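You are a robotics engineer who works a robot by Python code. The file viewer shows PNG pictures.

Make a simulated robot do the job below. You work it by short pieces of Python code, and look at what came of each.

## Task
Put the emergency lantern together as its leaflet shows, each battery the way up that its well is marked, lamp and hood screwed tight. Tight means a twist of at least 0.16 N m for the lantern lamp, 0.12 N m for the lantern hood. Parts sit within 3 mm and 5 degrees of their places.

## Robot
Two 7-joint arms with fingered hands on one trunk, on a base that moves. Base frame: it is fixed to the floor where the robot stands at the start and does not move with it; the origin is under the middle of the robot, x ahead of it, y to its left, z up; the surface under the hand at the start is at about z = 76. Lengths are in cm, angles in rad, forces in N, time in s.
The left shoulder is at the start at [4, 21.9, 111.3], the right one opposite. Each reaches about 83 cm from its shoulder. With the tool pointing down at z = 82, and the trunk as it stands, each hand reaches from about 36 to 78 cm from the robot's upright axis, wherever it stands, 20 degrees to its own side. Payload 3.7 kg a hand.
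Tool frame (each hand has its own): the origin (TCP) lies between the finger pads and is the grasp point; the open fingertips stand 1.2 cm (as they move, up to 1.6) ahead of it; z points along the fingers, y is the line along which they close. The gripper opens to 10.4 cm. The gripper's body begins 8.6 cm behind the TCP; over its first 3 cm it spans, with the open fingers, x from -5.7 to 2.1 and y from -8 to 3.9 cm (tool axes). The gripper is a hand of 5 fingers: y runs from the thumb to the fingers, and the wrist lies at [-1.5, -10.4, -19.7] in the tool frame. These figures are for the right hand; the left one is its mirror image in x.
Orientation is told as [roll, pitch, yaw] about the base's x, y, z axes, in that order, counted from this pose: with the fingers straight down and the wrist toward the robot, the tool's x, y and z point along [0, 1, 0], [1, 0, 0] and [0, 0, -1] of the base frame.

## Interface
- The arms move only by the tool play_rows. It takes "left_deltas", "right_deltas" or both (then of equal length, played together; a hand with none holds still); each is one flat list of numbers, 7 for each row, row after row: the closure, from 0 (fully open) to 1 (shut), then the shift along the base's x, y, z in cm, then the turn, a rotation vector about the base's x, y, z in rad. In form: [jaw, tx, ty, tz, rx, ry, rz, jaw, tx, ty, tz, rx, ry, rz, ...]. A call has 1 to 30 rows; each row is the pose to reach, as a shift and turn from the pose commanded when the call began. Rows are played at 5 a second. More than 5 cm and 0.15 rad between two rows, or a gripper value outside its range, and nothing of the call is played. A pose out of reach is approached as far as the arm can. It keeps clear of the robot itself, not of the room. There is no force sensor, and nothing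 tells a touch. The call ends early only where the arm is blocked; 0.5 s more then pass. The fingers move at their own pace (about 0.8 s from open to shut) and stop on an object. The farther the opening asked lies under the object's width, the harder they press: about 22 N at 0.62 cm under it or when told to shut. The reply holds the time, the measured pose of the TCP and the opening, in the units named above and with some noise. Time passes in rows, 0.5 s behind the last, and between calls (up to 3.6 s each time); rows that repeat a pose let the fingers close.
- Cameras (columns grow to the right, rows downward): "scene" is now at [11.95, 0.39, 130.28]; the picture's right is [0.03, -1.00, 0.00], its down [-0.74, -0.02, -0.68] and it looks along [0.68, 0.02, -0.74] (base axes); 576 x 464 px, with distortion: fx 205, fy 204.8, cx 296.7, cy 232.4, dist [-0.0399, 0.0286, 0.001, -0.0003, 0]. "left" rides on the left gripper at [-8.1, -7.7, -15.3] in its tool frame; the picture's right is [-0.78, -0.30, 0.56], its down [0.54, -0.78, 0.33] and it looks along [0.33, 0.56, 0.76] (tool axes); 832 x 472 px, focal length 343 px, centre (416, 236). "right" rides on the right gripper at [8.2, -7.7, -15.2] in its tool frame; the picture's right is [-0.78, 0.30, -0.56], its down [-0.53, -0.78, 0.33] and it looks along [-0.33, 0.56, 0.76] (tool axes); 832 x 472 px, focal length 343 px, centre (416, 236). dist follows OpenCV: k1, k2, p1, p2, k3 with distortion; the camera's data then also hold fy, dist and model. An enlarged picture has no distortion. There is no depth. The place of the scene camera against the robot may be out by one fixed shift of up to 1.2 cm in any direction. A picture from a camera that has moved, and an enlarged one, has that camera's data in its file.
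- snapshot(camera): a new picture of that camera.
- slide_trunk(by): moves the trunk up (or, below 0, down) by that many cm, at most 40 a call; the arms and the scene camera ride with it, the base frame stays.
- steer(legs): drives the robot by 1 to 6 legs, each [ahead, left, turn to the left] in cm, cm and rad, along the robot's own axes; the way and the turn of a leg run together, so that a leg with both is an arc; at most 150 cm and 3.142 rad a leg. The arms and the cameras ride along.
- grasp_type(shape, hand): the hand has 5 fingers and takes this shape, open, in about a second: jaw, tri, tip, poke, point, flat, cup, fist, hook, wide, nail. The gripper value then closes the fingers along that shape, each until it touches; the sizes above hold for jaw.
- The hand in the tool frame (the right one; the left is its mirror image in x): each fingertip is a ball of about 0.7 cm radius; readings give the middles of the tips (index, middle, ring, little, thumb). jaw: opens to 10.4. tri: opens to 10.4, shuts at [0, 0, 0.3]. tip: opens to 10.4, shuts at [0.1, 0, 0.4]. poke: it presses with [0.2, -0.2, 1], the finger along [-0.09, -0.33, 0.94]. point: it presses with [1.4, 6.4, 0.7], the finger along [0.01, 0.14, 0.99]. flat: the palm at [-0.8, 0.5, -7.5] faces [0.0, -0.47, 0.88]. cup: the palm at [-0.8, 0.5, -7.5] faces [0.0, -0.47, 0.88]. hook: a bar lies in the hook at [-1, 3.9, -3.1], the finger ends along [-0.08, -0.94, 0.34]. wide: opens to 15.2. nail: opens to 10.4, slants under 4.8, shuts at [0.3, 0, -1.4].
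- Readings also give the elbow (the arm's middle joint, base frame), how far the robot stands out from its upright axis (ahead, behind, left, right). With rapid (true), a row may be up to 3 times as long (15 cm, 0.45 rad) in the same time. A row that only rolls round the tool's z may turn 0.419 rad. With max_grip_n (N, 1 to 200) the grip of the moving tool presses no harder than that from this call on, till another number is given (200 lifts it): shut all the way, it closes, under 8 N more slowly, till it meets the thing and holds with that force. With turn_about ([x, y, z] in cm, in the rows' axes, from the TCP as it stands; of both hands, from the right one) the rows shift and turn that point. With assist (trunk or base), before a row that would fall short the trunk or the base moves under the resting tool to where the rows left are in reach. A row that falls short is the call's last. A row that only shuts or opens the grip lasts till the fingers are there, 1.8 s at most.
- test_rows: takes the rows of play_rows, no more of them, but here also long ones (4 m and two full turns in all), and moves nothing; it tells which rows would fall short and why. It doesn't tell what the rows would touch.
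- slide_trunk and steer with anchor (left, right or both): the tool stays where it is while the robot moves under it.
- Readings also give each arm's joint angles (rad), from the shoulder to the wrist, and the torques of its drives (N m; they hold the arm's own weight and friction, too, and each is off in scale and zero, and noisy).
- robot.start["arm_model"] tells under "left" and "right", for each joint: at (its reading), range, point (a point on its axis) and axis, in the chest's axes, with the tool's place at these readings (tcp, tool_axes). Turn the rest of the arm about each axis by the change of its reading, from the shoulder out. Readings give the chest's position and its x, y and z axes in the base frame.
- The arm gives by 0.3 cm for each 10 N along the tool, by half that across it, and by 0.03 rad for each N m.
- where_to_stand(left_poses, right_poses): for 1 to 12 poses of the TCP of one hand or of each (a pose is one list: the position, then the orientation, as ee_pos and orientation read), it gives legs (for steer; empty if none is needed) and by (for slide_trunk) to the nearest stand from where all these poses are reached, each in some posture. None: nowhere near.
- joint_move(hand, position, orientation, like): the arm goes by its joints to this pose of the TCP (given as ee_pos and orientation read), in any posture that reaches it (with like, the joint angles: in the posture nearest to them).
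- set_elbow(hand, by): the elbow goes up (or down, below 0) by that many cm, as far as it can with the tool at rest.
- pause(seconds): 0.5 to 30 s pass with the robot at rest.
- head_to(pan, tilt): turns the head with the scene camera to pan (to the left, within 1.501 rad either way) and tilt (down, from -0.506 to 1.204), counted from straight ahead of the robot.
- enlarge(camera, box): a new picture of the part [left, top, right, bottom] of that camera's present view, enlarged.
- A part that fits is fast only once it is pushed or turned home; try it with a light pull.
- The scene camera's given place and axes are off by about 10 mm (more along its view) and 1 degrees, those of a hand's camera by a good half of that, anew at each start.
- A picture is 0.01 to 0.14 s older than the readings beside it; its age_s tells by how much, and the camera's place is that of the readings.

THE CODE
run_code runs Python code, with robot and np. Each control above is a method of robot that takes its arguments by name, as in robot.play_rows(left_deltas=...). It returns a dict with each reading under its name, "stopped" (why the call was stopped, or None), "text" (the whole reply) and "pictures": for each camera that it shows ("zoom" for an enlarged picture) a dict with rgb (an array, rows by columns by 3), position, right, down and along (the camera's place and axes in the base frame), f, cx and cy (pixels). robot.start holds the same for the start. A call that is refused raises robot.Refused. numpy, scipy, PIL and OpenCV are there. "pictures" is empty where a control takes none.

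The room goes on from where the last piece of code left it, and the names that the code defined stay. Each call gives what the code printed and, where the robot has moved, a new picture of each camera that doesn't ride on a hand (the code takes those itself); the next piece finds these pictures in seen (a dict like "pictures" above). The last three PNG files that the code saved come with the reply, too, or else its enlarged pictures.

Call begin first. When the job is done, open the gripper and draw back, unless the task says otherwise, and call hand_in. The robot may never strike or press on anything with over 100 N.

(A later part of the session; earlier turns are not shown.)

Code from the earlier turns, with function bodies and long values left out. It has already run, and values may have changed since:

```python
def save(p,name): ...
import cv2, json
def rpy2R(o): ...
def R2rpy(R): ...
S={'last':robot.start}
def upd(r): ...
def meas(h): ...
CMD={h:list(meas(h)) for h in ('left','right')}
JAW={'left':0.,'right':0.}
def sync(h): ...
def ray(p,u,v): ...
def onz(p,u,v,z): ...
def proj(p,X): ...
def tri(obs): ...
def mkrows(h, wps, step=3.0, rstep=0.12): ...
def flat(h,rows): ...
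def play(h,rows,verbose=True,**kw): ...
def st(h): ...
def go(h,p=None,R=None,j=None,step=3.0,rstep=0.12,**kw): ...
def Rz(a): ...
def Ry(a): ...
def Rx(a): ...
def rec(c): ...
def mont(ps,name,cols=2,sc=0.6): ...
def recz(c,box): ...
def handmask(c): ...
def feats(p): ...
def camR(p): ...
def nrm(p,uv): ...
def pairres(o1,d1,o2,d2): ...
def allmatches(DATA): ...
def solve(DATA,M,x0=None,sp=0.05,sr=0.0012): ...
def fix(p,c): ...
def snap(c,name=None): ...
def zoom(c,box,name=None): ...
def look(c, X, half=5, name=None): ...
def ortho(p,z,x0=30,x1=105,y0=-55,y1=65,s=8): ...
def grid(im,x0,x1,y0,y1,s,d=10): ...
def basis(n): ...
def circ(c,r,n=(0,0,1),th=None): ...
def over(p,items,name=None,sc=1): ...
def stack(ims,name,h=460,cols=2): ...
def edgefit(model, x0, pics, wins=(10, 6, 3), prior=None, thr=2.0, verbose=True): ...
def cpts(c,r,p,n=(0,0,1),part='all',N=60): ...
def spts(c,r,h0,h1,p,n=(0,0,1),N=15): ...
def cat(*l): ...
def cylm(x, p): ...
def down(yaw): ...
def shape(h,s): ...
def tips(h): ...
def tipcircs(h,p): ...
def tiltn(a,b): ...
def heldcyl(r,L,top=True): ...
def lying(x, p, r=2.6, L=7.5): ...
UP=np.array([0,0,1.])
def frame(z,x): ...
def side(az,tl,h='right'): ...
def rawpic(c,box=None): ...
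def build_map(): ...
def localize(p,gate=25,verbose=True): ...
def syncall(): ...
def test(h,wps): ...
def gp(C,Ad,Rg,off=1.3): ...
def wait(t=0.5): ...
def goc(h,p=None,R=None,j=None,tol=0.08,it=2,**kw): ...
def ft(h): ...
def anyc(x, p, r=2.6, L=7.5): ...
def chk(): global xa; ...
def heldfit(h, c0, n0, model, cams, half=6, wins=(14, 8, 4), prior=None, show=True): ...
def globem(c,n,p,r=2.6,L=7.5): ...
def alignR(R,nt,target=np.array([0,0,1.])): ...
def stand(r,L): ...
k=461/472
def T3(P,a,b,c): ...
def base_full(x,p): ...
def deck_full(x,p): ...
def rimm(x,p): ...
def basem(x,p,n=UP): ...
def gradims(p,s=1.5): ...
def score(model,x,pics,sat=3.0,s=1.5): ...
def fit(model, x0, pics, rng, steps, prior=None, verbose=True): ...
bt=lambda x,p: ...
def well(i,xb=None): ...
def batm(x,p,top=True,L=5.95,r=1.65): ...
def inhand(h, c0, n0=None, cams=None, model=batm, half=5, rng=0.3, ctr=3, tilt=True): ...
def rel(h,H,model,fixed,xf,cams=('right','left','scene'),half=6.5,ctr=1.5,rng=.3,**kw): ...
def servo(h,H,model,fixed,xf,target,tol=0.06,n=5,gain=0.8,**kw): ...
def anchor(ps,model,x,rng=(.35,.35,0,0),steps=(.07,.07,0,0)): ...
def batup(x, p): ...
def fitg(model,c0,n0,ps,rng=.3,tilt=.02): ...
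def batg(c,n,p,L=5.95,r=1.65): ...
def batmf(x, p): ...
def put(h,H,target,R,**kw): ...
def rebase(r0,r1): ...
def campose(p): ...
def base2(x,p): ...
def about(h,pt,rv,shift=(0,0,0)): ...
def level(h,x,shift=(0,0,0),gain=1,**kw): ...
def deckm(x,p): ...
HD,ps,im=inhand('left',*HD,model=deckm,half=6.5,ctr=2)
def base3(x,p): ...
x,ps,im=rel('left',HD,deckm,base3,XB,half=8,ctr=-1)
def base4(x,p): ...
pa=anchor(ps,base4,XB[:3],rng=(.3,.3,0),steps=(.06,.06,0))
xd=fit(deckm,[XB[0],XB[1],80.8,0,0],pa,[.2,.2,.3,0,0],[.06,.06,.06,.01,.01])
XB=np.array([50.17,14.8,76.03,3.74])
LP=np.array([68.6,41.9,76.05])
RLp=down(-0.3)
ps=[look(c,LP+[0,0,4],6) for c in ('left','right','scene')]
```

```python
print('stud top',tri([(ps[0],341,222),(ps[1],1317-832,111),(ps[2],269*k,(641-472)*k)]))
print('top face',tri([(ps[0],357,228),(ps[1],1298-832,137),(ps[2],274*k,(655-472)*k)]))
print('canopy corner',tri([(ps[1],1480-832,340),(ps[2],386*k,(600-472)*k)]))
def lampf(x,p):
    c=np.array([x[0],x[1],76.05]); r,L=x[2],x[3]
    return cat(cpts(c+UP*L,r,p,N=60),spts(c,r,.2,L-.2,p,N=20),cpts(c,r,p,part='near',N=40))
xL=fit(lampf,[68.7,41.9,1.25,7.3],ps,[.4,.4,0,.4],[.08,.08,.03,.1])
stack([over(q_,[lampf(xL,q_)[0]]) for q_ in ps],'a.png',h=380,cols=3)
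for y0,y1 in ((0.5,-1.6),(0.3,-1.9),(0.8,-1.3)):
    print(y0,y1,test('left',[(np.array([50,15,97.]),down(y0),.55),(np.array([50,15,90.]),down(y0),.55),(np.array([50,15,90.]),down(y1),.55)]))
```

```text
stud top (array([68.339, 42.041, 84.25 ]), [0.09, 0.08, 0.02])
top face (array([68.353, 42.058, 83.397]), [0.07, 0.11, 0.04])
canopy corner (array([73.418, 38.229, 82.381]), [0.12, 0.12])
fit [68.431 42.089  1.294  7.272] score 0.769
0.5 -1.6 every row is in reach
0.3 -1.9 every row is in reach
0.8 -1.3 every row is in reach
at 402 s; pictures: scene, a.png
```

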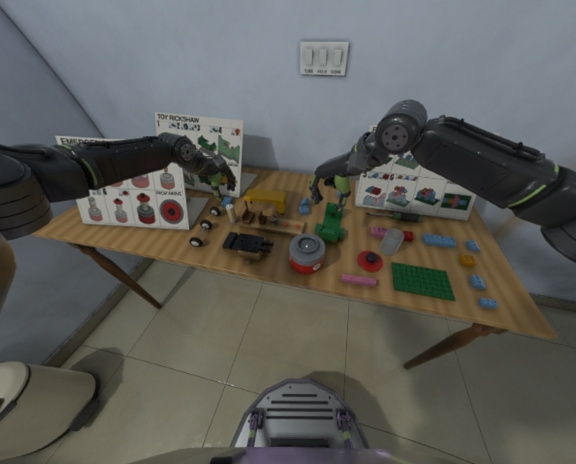

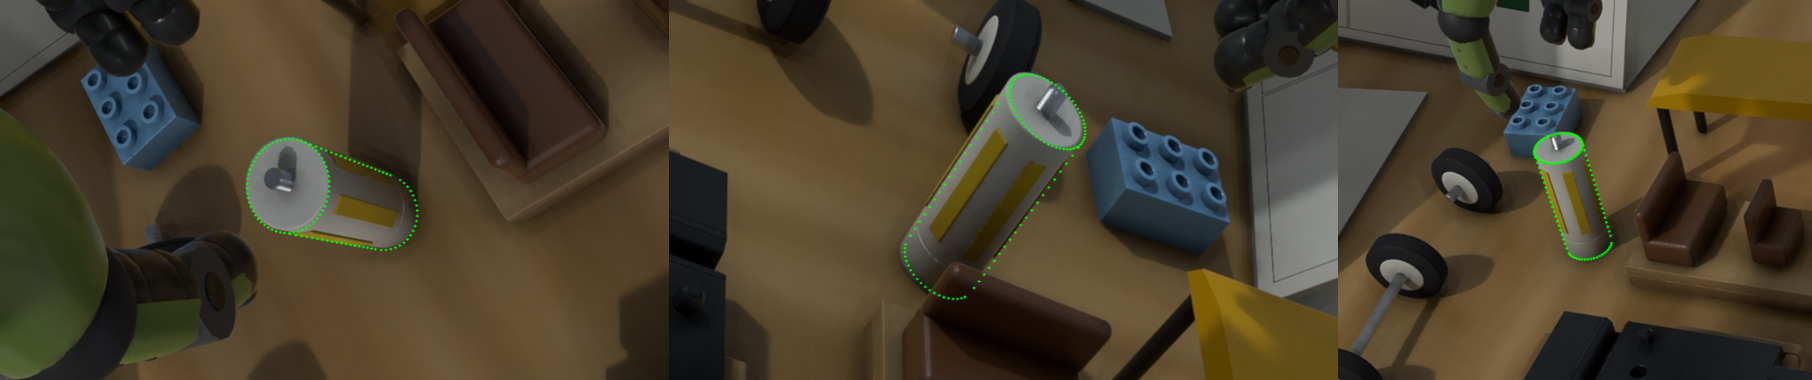

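```python
def lampm(x,p):
    n=tiltn(x[3],x[4]) if len(x)>3 else UP; c=np.array(x[:3]); r,L=1.3,7.28
    return cat(cpts(c+n*L,r-.02,p,n,N=60),spts(c,r,.2,L-.2,p,n,N=25),cpts(c+.03*n,r-.02,p,n,part='near',N=60))
RLp=down(0.1)
go('left',[68.35,42.05,87],RLp,0.6); wait()
q=look('left',[68.43,42.09,80],5); x=fit(lampm,[68.43,42.09,76.05],[q],[.4,.4,0],[.05,.05,0])
d=(x-meas('left')[0])*[1,1,0]+RLp@[0,0.05,0]; print(d)
t=CMD['left'][0]+d; t[2]=82.75; go('left',t,step=1); wait()
go('left',j=0.835,max_grip_n=6); wait(1); ft('left')
go('left',CMD['left'][0]+[0,0,0.6],step=0.2); wait()
HLp,ps,im=inhand('left',[0,-.05,6.7],model=lampm,half=5.5,ctr=3.6,cams=('left','scene')); wait(4); ft('left')
HLp,ps,im=inhand('left',*HLp,model=lampm,half=5.5,ctr=3.6,cams=('left','scene'))
stack(im,'a.png',h=420)
```

```text
left t 403.1 pos [68.38 42.09 86.85] err [ 0.03  0.04 -0.15] rerr [-0.003 -0.008 -0.002] w 4.07
fit [68.467 42.137 76.05 ] score 0.949
[0.117 0.042 0.   ]
left t 405.6 pos [68.49 42.17 82.7 ] err [ 0.023  0.078 -0.05 ] rerr [-0.005 -0.006 -0.004] w 4.07
left t 407.4 pos [68.48 42.17 82.69] err [ 0.013  0.078 -0.06 ] rerr [-0.005 -0.006 -0.004] w 2.11
t 408.4 w 2.05 [[-0.92, 1.67, 0.4], [0.79, 1.65, 0.35], [-0.03, -1.71, 0.35]]
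left t 409.4 pos [68.58 42.04 83.33] err [ 0.113 -0.052 -0.02 ] rerr [-0.005 -0.006 -0.004] w 2.05
world [68.155 42.011 76.804  0.059 -0.012] tool [ 0.06  -0.447  6.493] [-0.024  0.062 -0.998] score 0.76
t 413.9 w 2.05 [[-0.81, 1.69, 0.37], [0.84, 1.65, 0.43], [-0.16, -1.68, 0.25]]
world [68.161 41.994 76.804  0.059 -0.008] tool [ 0.033 -0.444  6.494] [-0.02   0.062 -0.998] score 0.75
at 414 s; pictures: scene, a.png
```

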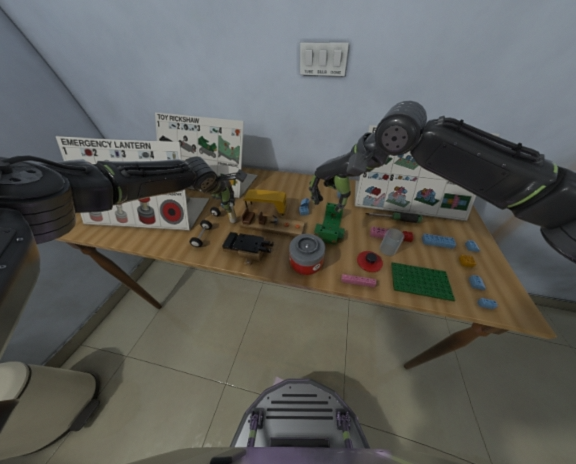

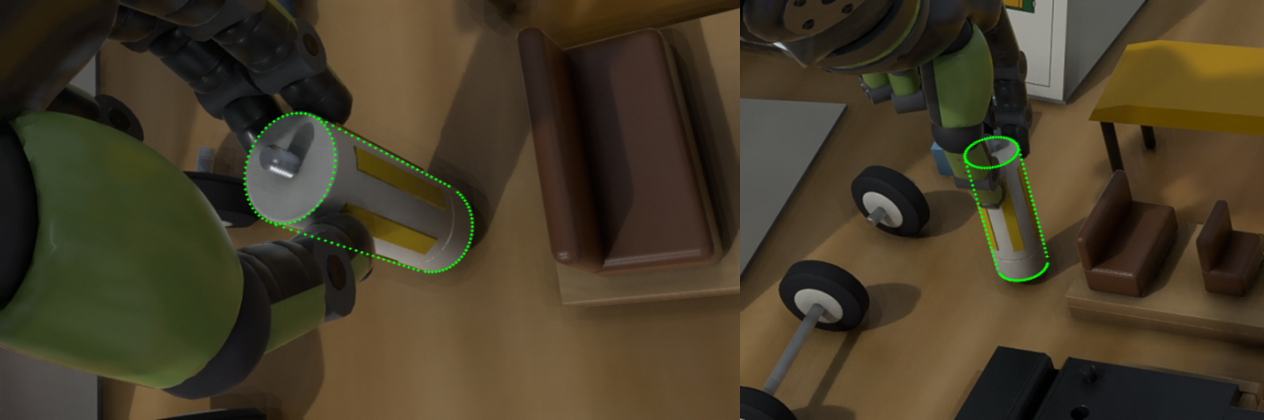

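```python
go('right',[50,-6,94],down(0.9))
go('left',CMD['left'][0]+[0,0,11],step=0.9)
RS=down(0.2)
put('left',HLp,[XB[0],XB[1],87.5],RS,step=1); ft('left')
def studm(x,p): return cat(cpts(x[:3],0.25,p,N=30),spts(x[:3],.35,-.7,-.15,p,N=10))
ps=[look(c,[50.2,14.8,83],5) for c in ('right','left','scene')]
XD=fit(deckm,[50.2,14.76,80.85],ps,[.3,.3,0],[.06,.06,.06])
pa=anchor(ps,deckm,XD,rng=(.3,.3,0),steps=(.05,.05,0))
XS=fit(studm,[XD[0],XD[1],84.05],pa,[.15,.15,.15],[.04,.04,.04]); print(XS-XD)
stack([over(q_,[studm(XS,q_)[0],deckm(XD,q_)[0]]) for q_ in pa],'a.png',h=460,cols=2)
```

```text
right t 416.2 pos [50.01 -5.96 93.94] err [ 0.01  0.04 -0.06] rerr [ 0.002 -0.003 -0.001] w 4.17
left t 419.7 pos [68.53 42.11 94.3 ] err [ 0.063  0.018 -0.05 ] rerr [-0.006  0.003 -0.003] w 2.11
left t 427.8 pos [50.3  14.97 93.99] err [ 0.112  0.068 -0.018] rerr [-0.002 -0.003 -0.002] w 2.01
t 428.3 w 2.01 [[-0.85, 1.67, 0.43], [0.85, 1.71, 0.44], [-0.09, -1.76, 0.35]]
fit [50.21  14.762 80.781] score 0.62
  shifts  right [0.07 0.05] 0.69 left [-0.05  0.02] 0.58 scene [-0.07  0.  ] 0.83
fit [50.176 14.821 84.037] score 0.735
[-0.034  0.059  3.256]
at 428 s; pictures: scene, a.png
```

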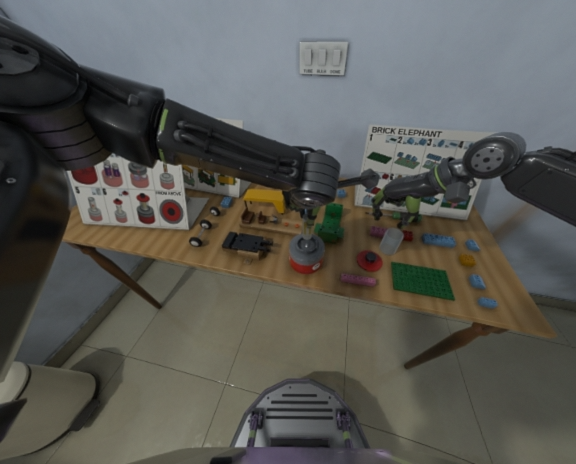

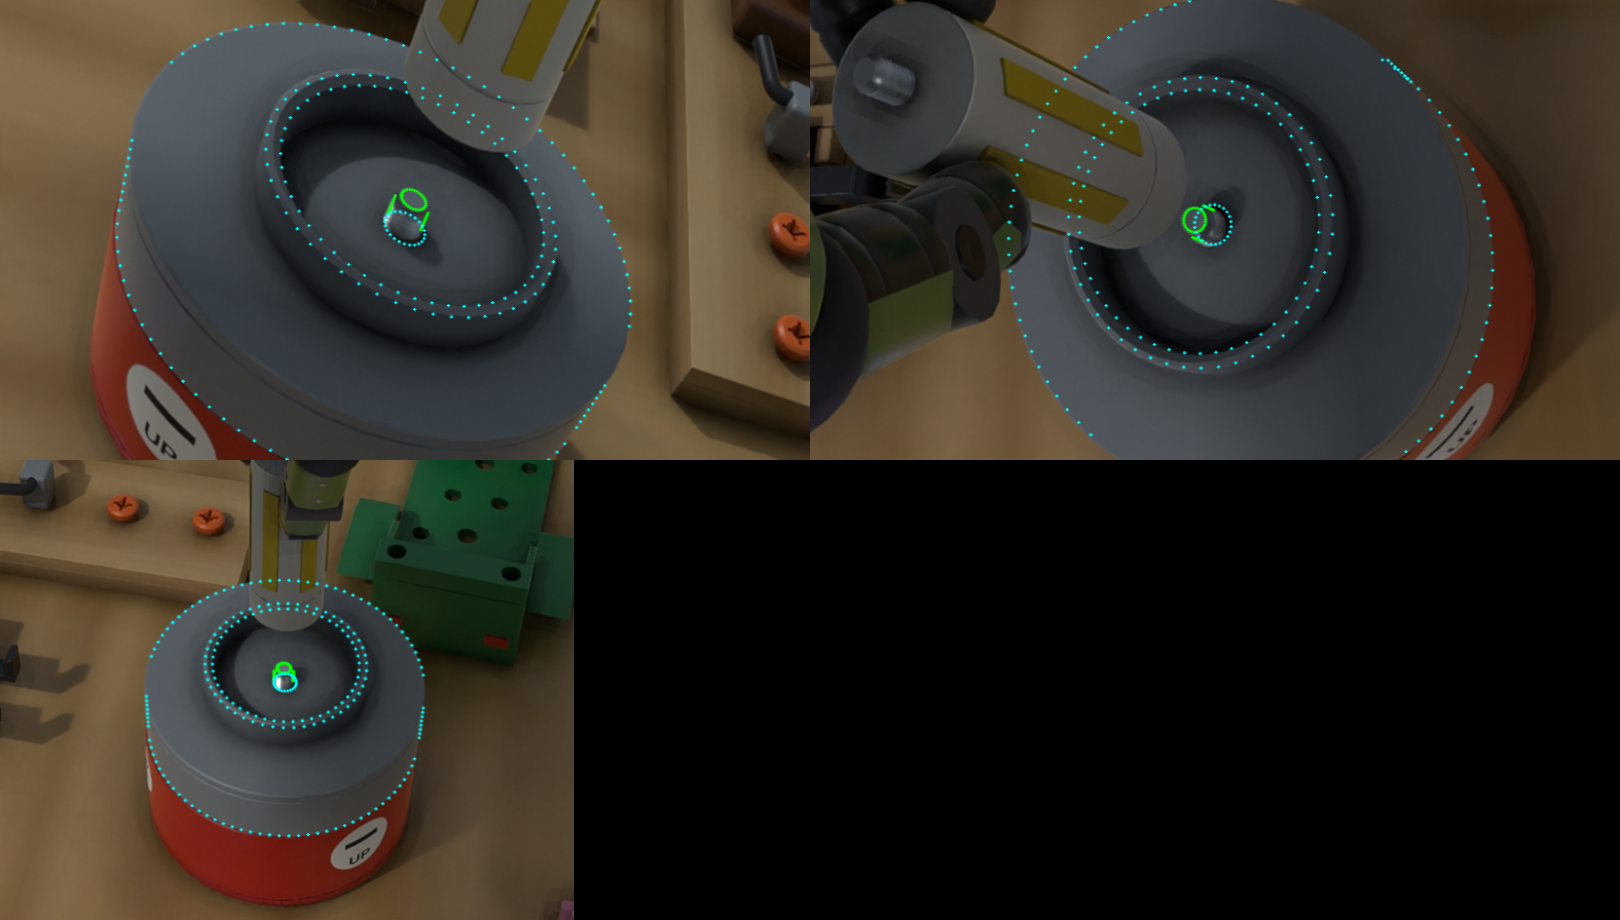

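```python
def servo2(h,H,model,fixed,xf,target,tol=0.05,ttol=0.012,n=5,gain=0.8,**kw):
    for i in range(n):
        x,ps,im=rel(h,H,model,fixed,xf,rng=.3,**kw); d=np.array(target)-x[:3]; print('off',-d,'tilt',x[3:5],'cmd',CMD[h][0])
        if (np.linalg.norm(d[:2])<tol and abs(d[2])<0.15 and np.linalg.norm(x[3:5])<ttol) or i==n-1 or np.linalg.norm(d)>1.2: break
        level(h,x,gain*d,gain=gain if np.linalg.norm(x[3:5])>=ttol else 0,verbose=False); wait()
    return x,im
DA=dict(fixed=deckm,xf=XD)
def rel(h,H,model,fixed,xf,cams=('right','left','scene'),half=6.5,ctr=1.5,rng=.3,**kw):
    p,R=meas(h); w=p+R@H[0]; n=R@H[1]
    m_=len(xf)
    ps=anchor([look(c,w+[0,0,ctr],half) for c in cams],fixed,xf,rng=(.35,.35,0,0)[:m_],steps=(.06,.06,0,0)[:m_])
    x=fit(model,[*w,n[0]/n[2],n[1]/n[2]],ps,[rng,rng,rng/1.5,0,0],[.1,.1,.1,.015,.015],verbose=False)
    return x,ps,[over(q_,[model(x,q_)[0],fixed(xf,q_)[0]]) for q_ in ps]
go('left',CMD['left'][0]+[0,0,-2.9],step=0.5); wait()
x,im=servo2('left',HLp,lampm,deckm,XD,XS+[0,0,0.35],half=7,ctr=2)
stack(im,'a.png',h=460,cols=2)
```

```text
left t 429.8 pos [50.31 14.89 90.98] err [ 0.122 -0.012 -0.128] rerr [-0.003 -0.001 -0.004] w 2.03
  shifts  right [0.05 0.01] 0.74 left [0.06 0.04] 0.67 scene [-0.07  0.01] 0.79
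off [ 0.297 -0.074  0.038] tilt [-0.011  0.019] cmd [50.188 14.902 91.108]
  shifts  right [0.05 0.04] 0.73 left [-0.08 -0.07] 0.65 scene [-0.05  0.  ] 0.80
off [ 0.017 -0.114 -0.034] tilt [0.021 0.019] cmd [50.008 14.86  91.082]
  shifts  right [0.06 0.05] 0.72 left [-0.04  0.16] 0.64 scene [-0.07 -0.  ] 0.81
off [-0.071 -0.07   0.04 ] tilt [0.002 0.001] cmd [49.882 14.848 91.107]
  shifts  right [0.05 0.08] 0.72 left [-0.13  0.04] 0.67 scene [-0.05  0.01] 0.80
off [0.028 0.019 0.043] tilt [0.002 0.002] cmd [49.939 14.904 91.075]
at 433 s; pictures: scene, a.png
```

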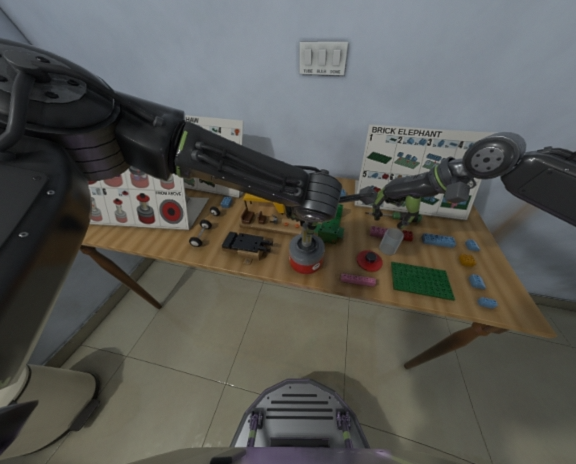

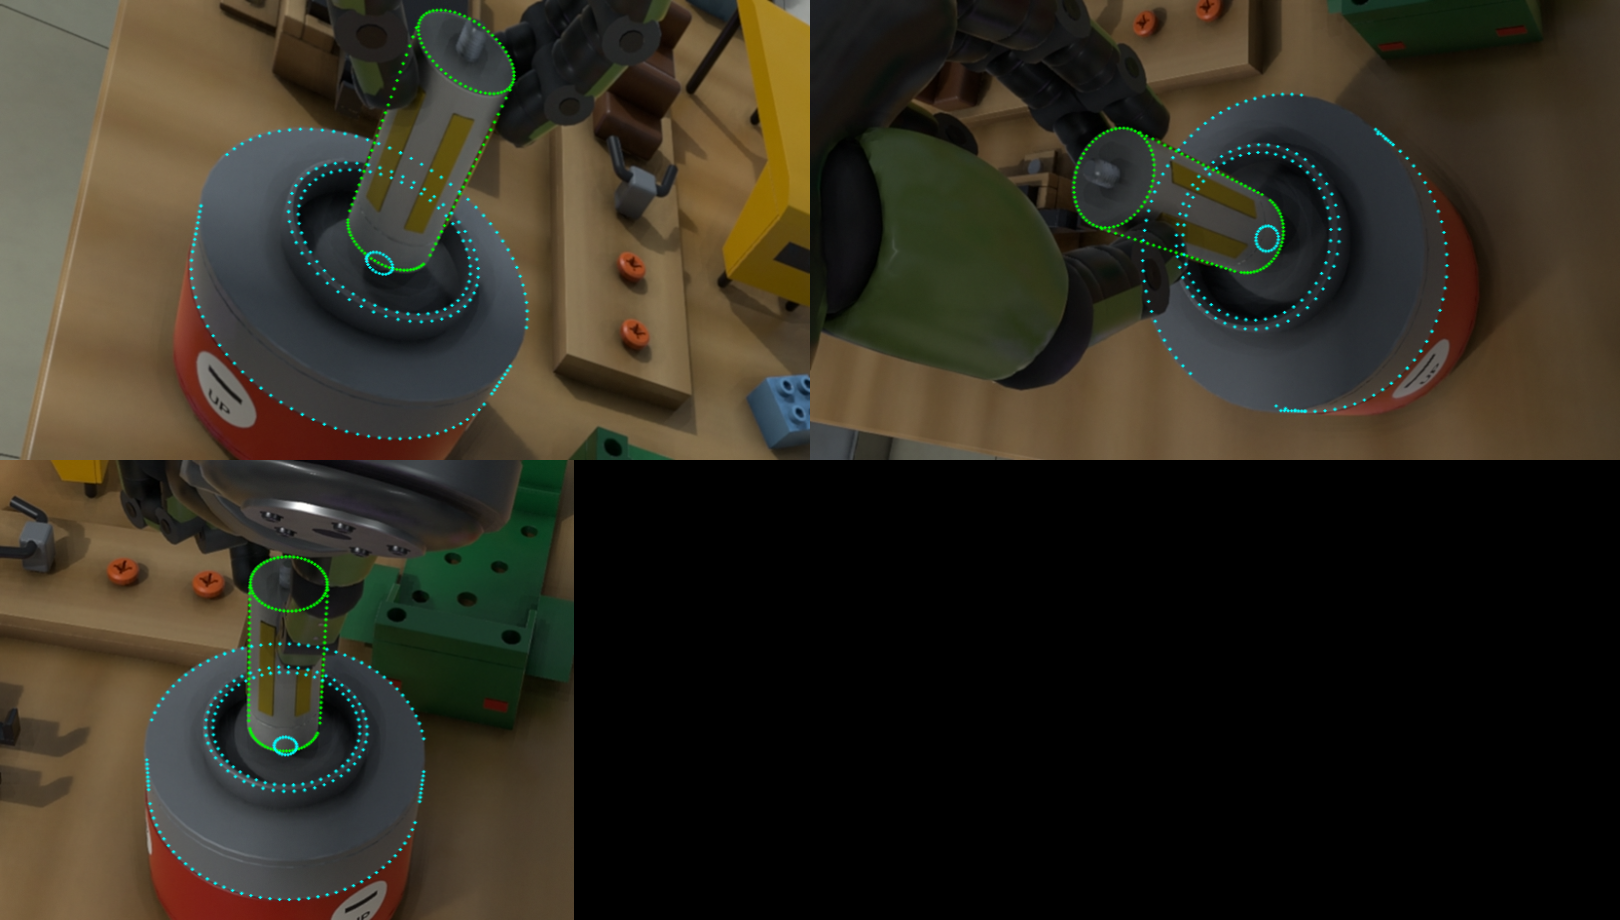

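```python
def tq(h): print('   torques',S['last'][h+'_joint torques'])
tq('left')
for dz in (0.45,0.25):
    go('left',CMD['left'][0]+[0,0,-dz],step=0.12); wait(); tq('left')
    x,ps,im=rel('left',HLp,lampm,deckm,XD,half=7,ctr=2); print('rel stud',x[:3]-XS,'tilt',x[3:],'cmd',CMD['left'][0])
stack(im,'a.png',h=460,cols=2)
```

```text
torques [16.37, 0.97, 7.34, -0.99, -0.95, -0.37, 0.05]
left t 434.2 pos [49.99 14.81 90.61] err [ 0.051 -0.094 -0.015] rerr [-0.005  0.002 -0.003] w 1.95
   torques [17.24, 1.81, 7.29, -0.93, -1.06, -0.32, 0.02]
  shifts  right [0.06 0.06] 0.72 left [0.07 0.06] 0.65 scene [-0.06 -0.02] 0.76
rel stud [ 0.015 -0.01  -0.066] tilt [-0.01 -0.01] cmd [49.939 14.904 90.625]
left t 435.8 pos [50.06 14.89 90.31] err [ 0.121 -0.014 -0.065] rerr [-0.005  0.002 -0.003] w 1.92
   torques [16.08, 1.1, 6.55, -0.76, -0.75, -0.27, 0.03]
  shifts  right [0.06 0.06] 0.72 left [0.03 0.11] 0.65 scene [-0.06  0.02] 0.76
rel stud [-0.044 -0.01  -0.252] tilt [0.001 0.   ] cmd [49.939 14.904 90.375]
at 436 s; pictures: scene, a.png
```

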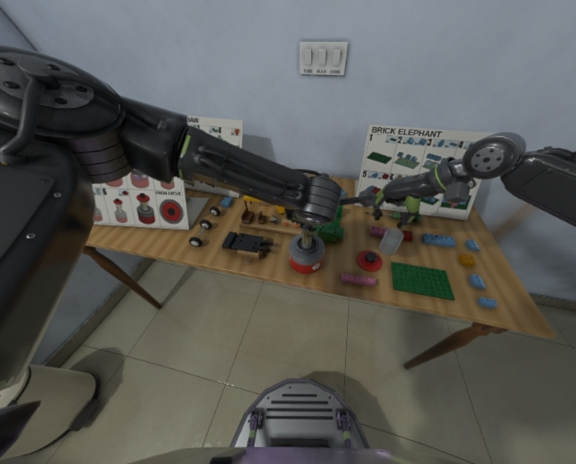

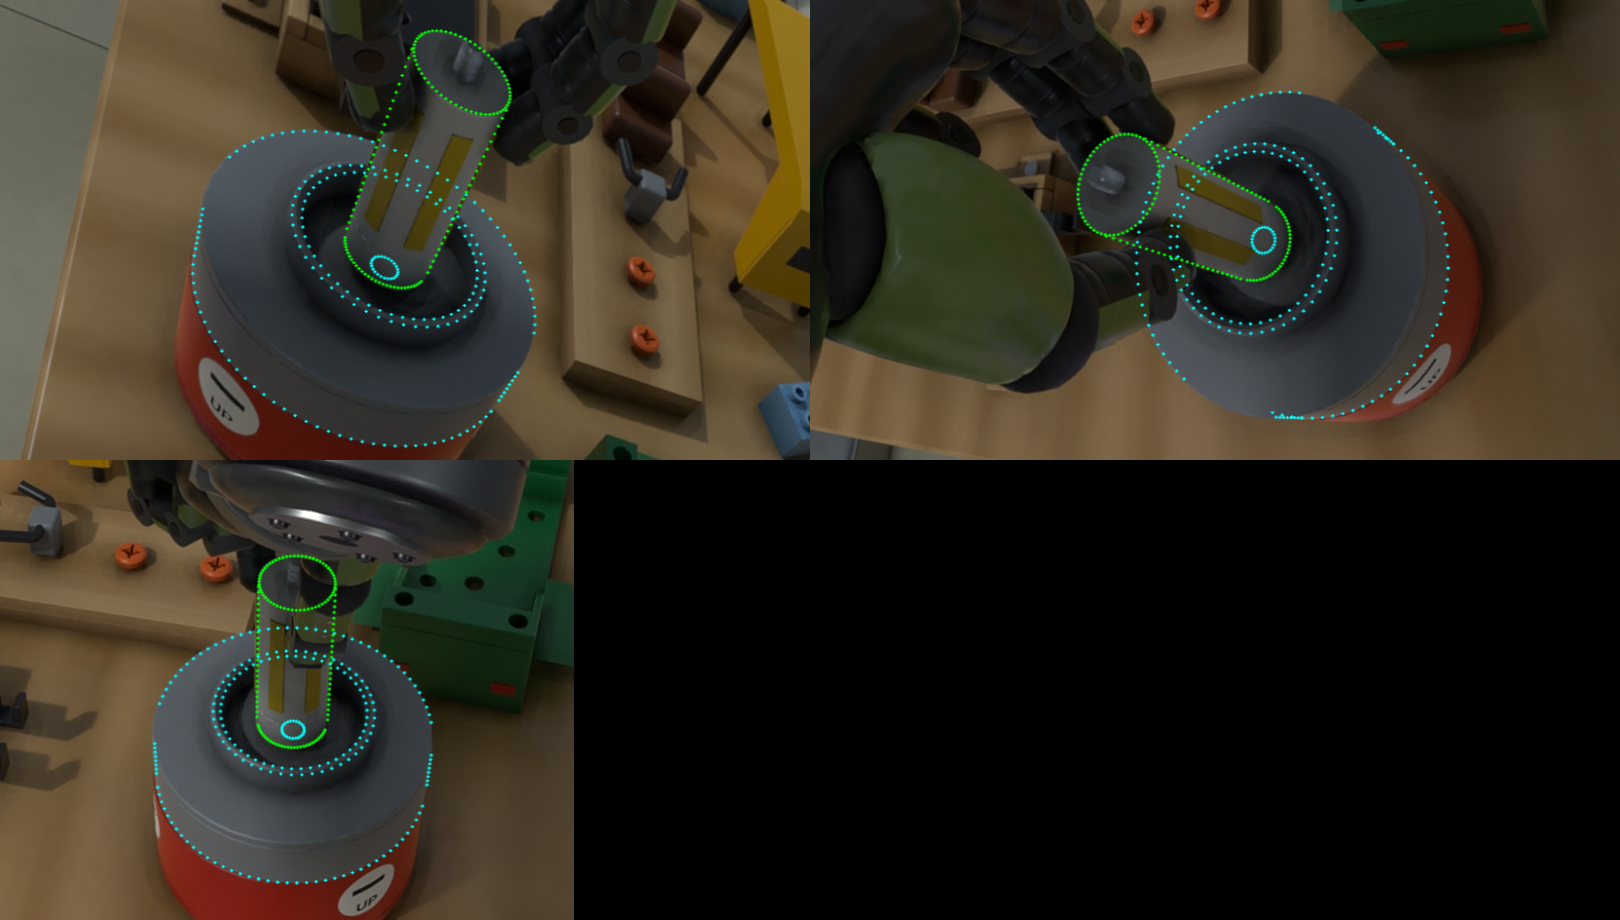

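```python
go('left',CMD['left'][0]+[0,0,-0.2],step=0.1); wait(); tq('left')
x,ps,im=rel('left',HLp,lampm,deckm,XD,half=7,ctr=2); print('rel stud',x[:3]-XS,'tilt',x[3:],'cmd',CMD['left'][0]); ft('left')
stack([q_['rgb'] for q_ in ps],'a.png',h=380,cols=3)
```

```text
left t 437.2 pos [50.02 14.89 90.28] err [ 0.081 -0.014  0.105] rerr [-0.005  0.002 -0.003] w 1.93
   torques [15.2, 1.25, 5.7, -0.55, -0.65, -0.21, 0.01]
  shifts  right [0.06 0.05] 0.73 left [ 0.03 -0.07] 0.65 scene [-0.09  0.01] 0.76
rel stud [-0.043  0.021 -0.256] tilt [0.005 0.001] cmd [49.939 14.904 90.175]
t 437.7 w 1.98 [[-0.87, 1.6, 0.36], [0.88, 1.63, 0.42], [0.01, -1.82, 0.18]]
at 438 s; pictures: scene, a.png
```

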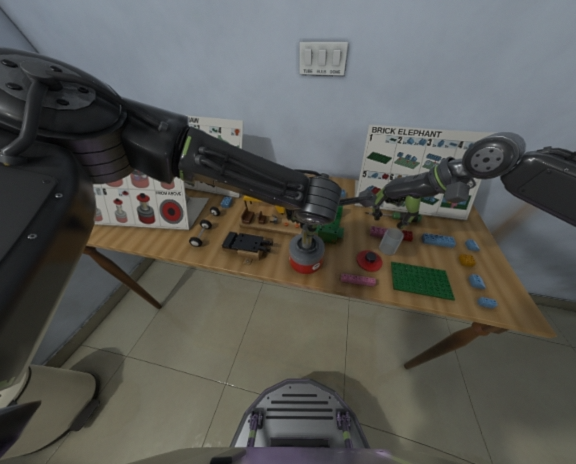

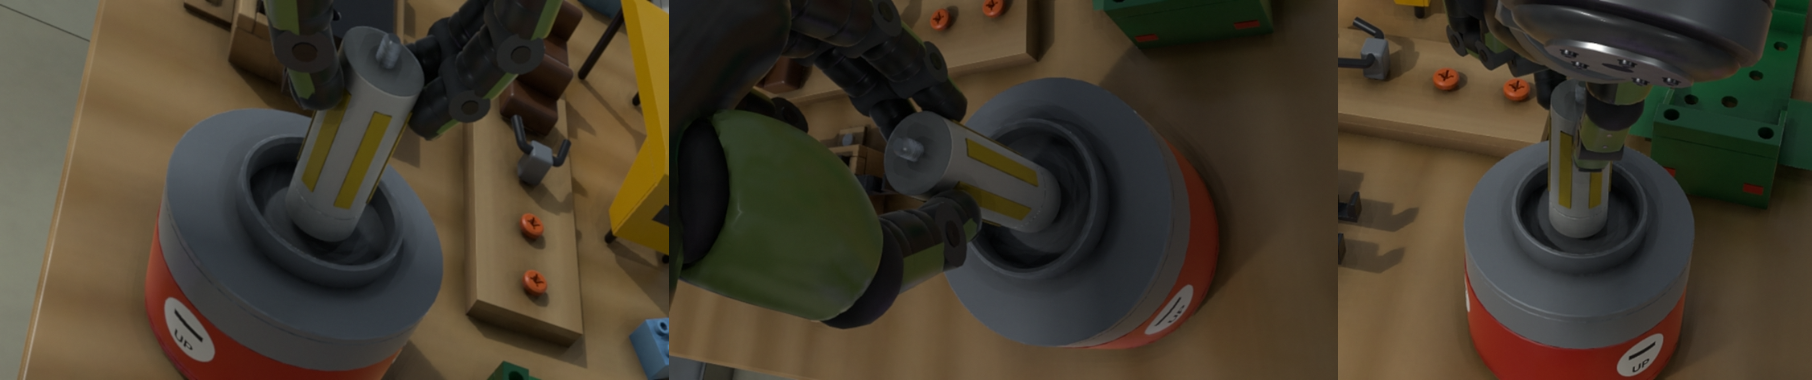

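```python
def turnrows(h,ang,dz=0,axis_tool=(0,-0.05,0),da=0.08,j=None):
    p0,R0_=CMD[h]; c=p0+R0_@np.array(axis_tool); n=int(np.ceil(abs(ang)/da)); rows=[]
    for i in range(1,n+1):
        Q=Rz(ang*i/n); rows.append((c+Q@(p0-c)+[0,0,dz*i/n],Q@R0_,JAW[h] if j is None else j))
    return rows
def stripes(q_,x):
    # azimuth (mod pitch) of yellow strips, from a picture
    th=np.linspace(-np.pi,np.pi,360,endpoint=False); v=q_['position']-x[:3]; a0=np.arctan2(v[1],v[0]); out=np.zeros(360); n=tiltn(x[3],x[4]) if len(x)>3 else UP
    for hh in np.linspace(2.0,4.5,8):
        uv=proj(q_,circ(x[:3]+n*hh,1.34,n,th)); col=cv2.remap(q_['rgb'],(uv[None,:,0]-.5).astype(np.float32),(uv[None,:,1]-.5).astype(np.float32),cv2.INTER_LINEAR)[0].astype(float)
        out+=((col[:,0]-col[:,2])/(col.sum(1)+1)>0.28)
    vis=np.cos(th-a0)>0.35; m_=(out>4)&vis; res=[]
    from scipy.ndimage import label
    sh=int((np.pi-a0)/(2*np.pi)*360)-180; lab,nl=label(np.roll(m_,sh)); t2=np.roll(th,sh)
    for l in range(1,nl+1):
        t=np.unwrap(t2[lab==l])
        if len(t)>12: res.append((round(np.degrees(t.mean())),len(t)))
    return res
print([stripes(q_,x) for q_ in ps])
for k_ in range(2):
    play('left',turnrows('left',-0.95,-0.03)); wait(); tq('left')
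    x,ps,im=rel('left',HLp,lampm,deckm,XD,half=7,ctr=2); print('rel stud',x[:3]-XS,'tilt',x[3:],'cmd',CMD['left'][0]); ft('left'); print([stripes(q_,x) for q_ in ps])
stack(im,'a.png',h=460,cols=2)
```

```text
[[(-148, 22), (-90, 23)], [(-149, 23), (-91, 23)], [(150, 22), (-151, 23)]]
left t 440.4 pos [50.12 14.85 90.3 ] err [ 0.193 -0.01   0.155] rerr [-0.003  0.     0.002] w 1.99
   torques [15.02, 0.17, 7.05, -0.29, -0.19, 0.56, 0.02]
  shifts  right [0.07 0.08] 0.75 left [-0.1  -0.12] 0.69 scene [-0.05 -0.05] 0.76
rel stud [-0.057 -0.021 -0.283] tilt [ 0.01 -0.  ] cmd [49.927 14.86  90.145]
t 440.9 w 1.99 [[-0.87, 1.6, 0.36], [0.88, 1.63, 0.42], [0.01, -1.82, 0.18]]
[[(-142, 21), (-84, 23)], [(158, 22), (-144, 23)], [(158, 22), (-144, 23)]]
left t 443.7 pos [50.11 14.84 90.25] err [ 0.226 -0.005  0.135] rerr [0.002 0.002 0.001] w 1.96
   torques [16.94, -0.82, 7.55, 1.24, 1.08, -0.01, 0.09]
  shifts  right [0.13 0.14] 0.75 left [-0.05  0.  ] 0.68 scene [-0.02  0.08] 0.76
rel stud [-0.053  0.02  -0.244] tilt [0.    0.005] cmd [49.884 14.845 90.115]
t 444.2 w 1.95 [[-0.87, 1.6, 0.36], [0.88, 1.67, 0.39], [0.04, -1.82, 0.32]]
[[(-135, 21), (-76, 24)], [(100, 23), (158, 22)], [(162, 22), (-140, 22)]]
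at 444 s; pictures: scene, a.png
```

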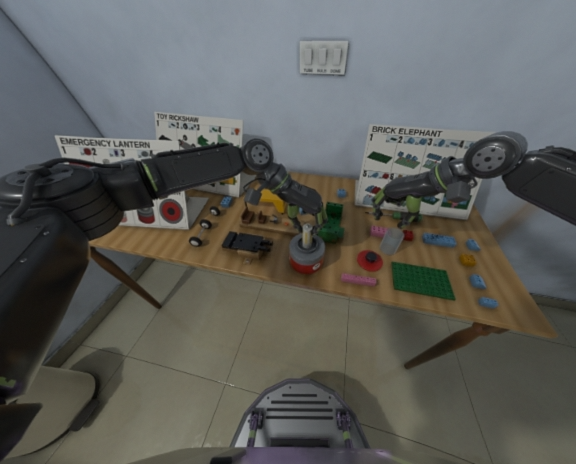

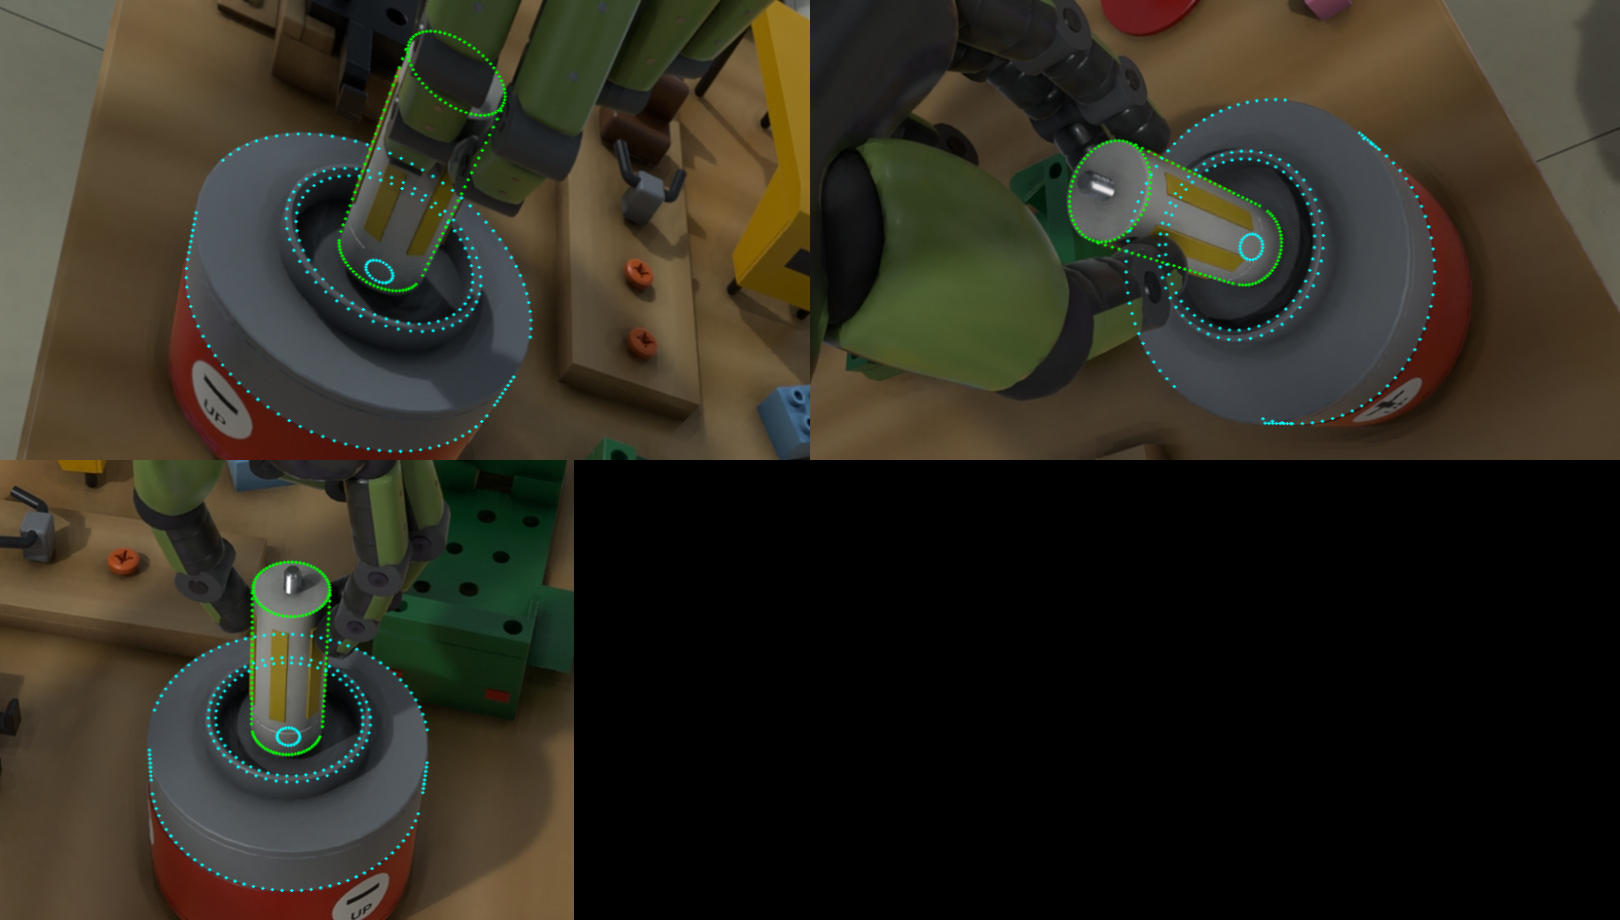

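```python
go('left',CMD['left'][0]+[0,0,0.2],step=0.1)
go('left',j=0.7); wait()
def lampstate(cams=('right','left','scene'),z=None,model=None):
    global XLs
    ps=anchor([look(c,XS+[0,0,2],7) for c in cams],deckm,XD,rng=(.35,.35,0),steps=(.06,.06,0))
    XLs=fit(lampm,XLs,ps,[.1,.1,.2,0,0],[.05,.05,.05,.01,.01],verbose=False)
    print('lamp rel stud',XLs[:3]-XS,'tilt',XLs[3:],[stripes(q_,XLs) for q_ in ps]); return ps
XLs=x.copy(); ps=lampstate(); ft('left')
stack([over(q_,[lampm(XLs,q_)[0]]) for q_ in ps],'a.png',h=380,cols=3)
```

```text
left t 444.7 pos [49.94 14.86 90.19] err [ 0.056  0.015 -0.125] rerr [0.004 0.004 0.001] w 1.94
left t 446.0 pos [49.93 14.87 90.18] err [ 0.046  0.025 -0.135] rerr [0.004 0.004 0.001] w 3.07
  shifts  right [0.18 0.16] 0.76 left [0.05 0.06] 0.67 scene [0.08 0.06] 0.76
lamp rel stud [ 0.002 -0.048 -0.281] tilt [-0.002  0.007] [[(-82, 22)], [(98, 23), (157, 21)], [(162, 22), (-139, 23)]]
t 446.5 w 3.07 [[-0.93, 2.33, 0.49], [0.81, 2.21, 0.46], [0.08, -2.29, 0.28]]
at 447 s; pictures: scene, a.png
```

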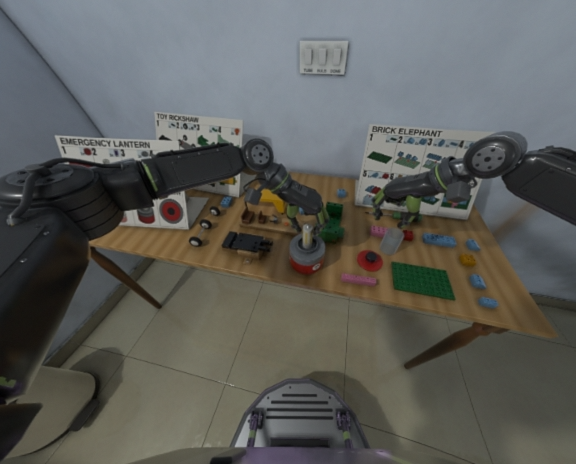

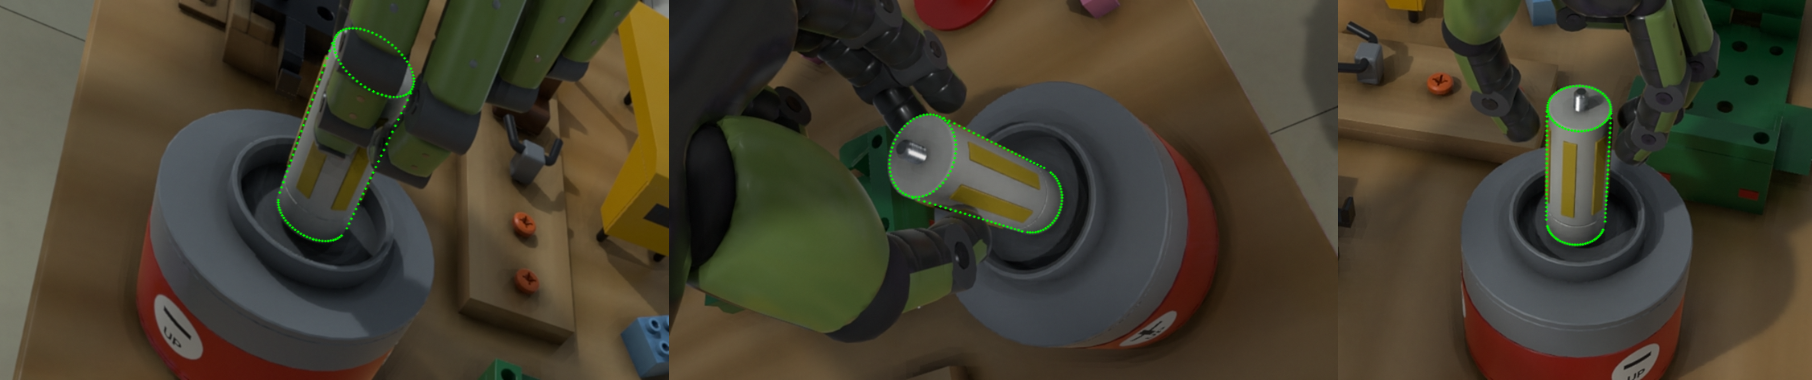

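```python
def yawof(h): y=CMD[h][1][:,1]; return np.arctan2(y[1],y[0])
def centre(h,model,xw,yoff=0.05,half=5,ctr=4):
    # xw: present estimate of the part's base point (z trusted)
    q=look(h,np.array(xw[:3])+[0,0,ctr],half); x=fit(model,xw[:3],[q],[.4,.4,0],[.05,.05,0],verbose=False)
    d=(x-meas(h)[0])*[1,1,0]+CMD[h][1]@[0,yoff,0]
    if np.linalg.norm(d)>0.7: raise Exception('centre off %s'%d)
    return d,x
def stroke(h,y0,y1,z,press=0.22,dz=-0.05,jo=0.68,jc=0.835,F=6,model=None,xw=None,**kw):
    p=CMD[h][0].copy(); p[2]=z
    rows=mkrows(h,[(p,down(yawof(h)),jo)]); play(h,rows,verbose=False)
    play(h,turnrows(h,y0-yawof(h),axis_tool=(0,0,0),da=0.15),verbose=False); wait()
    d,x=centre(h,model or lampm,xw,**kw); go(h,CMD[h][0]+d,verbose=False)
    go(h,j=jc,max_grip_n=F,verbose=False); wait(0.6)
    go(h,CMD[h][0]+[0,0,-press],verbose=False)
    r=play(h,turnrows(h,y1-y0,dz,da=0.1),verbose=False); wait()
    print('centre corr',d,'w',S['last'][h+'_gripper_width'],'z err',round(meas(h)[0][2]-CMD[h][0][2],2),'tq',S['last'][h+'_joint torques'],r['stopped'])
    go(h,CMD[h][0]+[0,0,press*0.8],verbose=False); go(h,j=jo,verbose=False); wait()
print(yawof('left'))
for i in range(2):
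    stroke('left',0.5,-1.7,XLs[2]+6.55,xw=XLs); ps=lampstate()
stack([over(q_,[lampm(XLs,q_)[0]]) for q_ in ps],'a.png',h=380,cols=3)
```

```text
-1.701155519333988
centre corr [ 0.02 -0.07  0.  ] w 2.03 z err 0.03 tq [17.42, -0.99, 7.69, 1.12, 0.92, 0.32, 0.04] None
  shifts  right [0.19 0.2 ] 0.73 left [0.23 0.1 ] 0.66 scene [0.07 0.13] 0.76
lamp rel stud [-0.017  0.008 -0.388] tilt [0.    0.003] [[(-82, 23)], [(98, 22), (157, 21)], [(160, 22), (-142, 21)]]
centre corr [0.092 0.134 0.   ] w 1.98 z err 0.03 tq [17.22, -0.52, 7.22, 0.82, 0.52, 0.13, -0.02] None
  shifts  right [0.19 0.17] 0.72 left [0.01 0.13] 0.64 scene [0.06 0.06] 0.76
lamp rel stud [-0.011 -0.011 -0.416] tilt [-0.004  0.001] [[(-84, 23)], [(96, 22), (156, 22)], [(158, 22), (-142, 22)]]
at 476 s; pictures: scene, a.png
```

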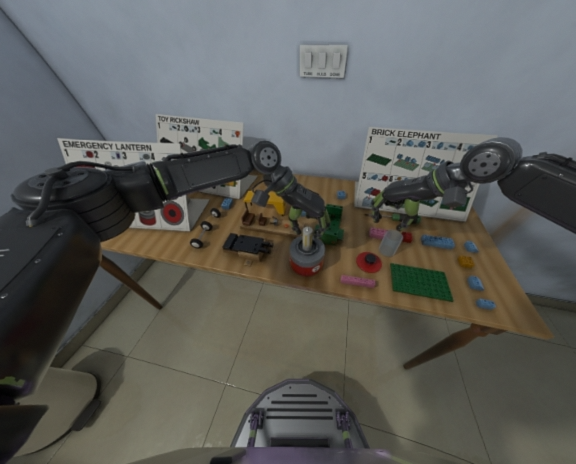

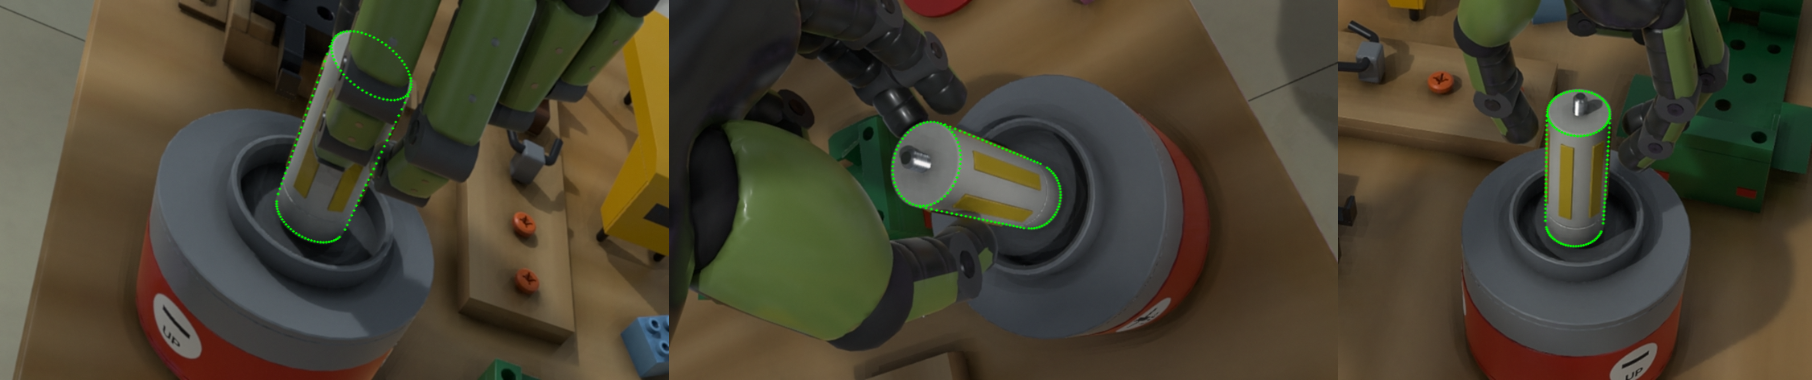

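```python
for i in range(3):
    stroke('left',0.65,-1.8,XLs[2]+6.55,xw=XLs,dz=-0.07); ps=lampstate()
stack([over(q_,[lampm(XLs,q_)[0]]) for q_ in ps],'a.png',h=380,cols=3)
```

```text
centre corr [0.107 0.055 0.   ] w 2.01 z err 0.08 tq [19.37, 0.64, 8.29, 0.77, 0.7, 0.41, 0.03] None
  shifts  right [0.26 0.21] 0.72 left [0.27 0.09] 0.66 scene [0.1 0.1] 0.75
lamp rel stud [-0.007  0.004 -0.465] tilt [0.001 0.002] [[(-93, 23)], [(86, 22), (145, 21)], [(150, 22), (-151, 23)]]
centre corr [0.116 0.002 0.   ] w 2.1 z err 0.09 tq [17.9, -1.11, 7.85, 0.9, 0.79, 0.65, -0.04] None
  shifts  right [0.01 0.14] 0.73 left [-0.04  0.13] 0.64 scene [-0.16  0.01] 0.75
lamp rel stud [ 0.021 -0.052 -0.522] tilt [0.    0.006] [[], [(72, 15), (128, 23)], [(132, 23), (-169, 22)]]
centre corr [0.241 0.136 0.   ] w 2.18 z err -0.1 tq [19.01, -0.26, 7.95, 1.32, 0.69, 0.41, 0.03] None
  shifts  right [-0.28  0.3 ] 0.71 left [-0.39  0.28] 0.63 scene [-0.36  0.21] 0.75
lamp rel stud [-0.024 -0.043 -0.525] tilt [0.001 0.004] [[(-120, 22)], [(118, 22), (174, 19)], [(122, 23), (181, 22), (-122, 18)]]
at 524 s; pictures: scene, a.png
```

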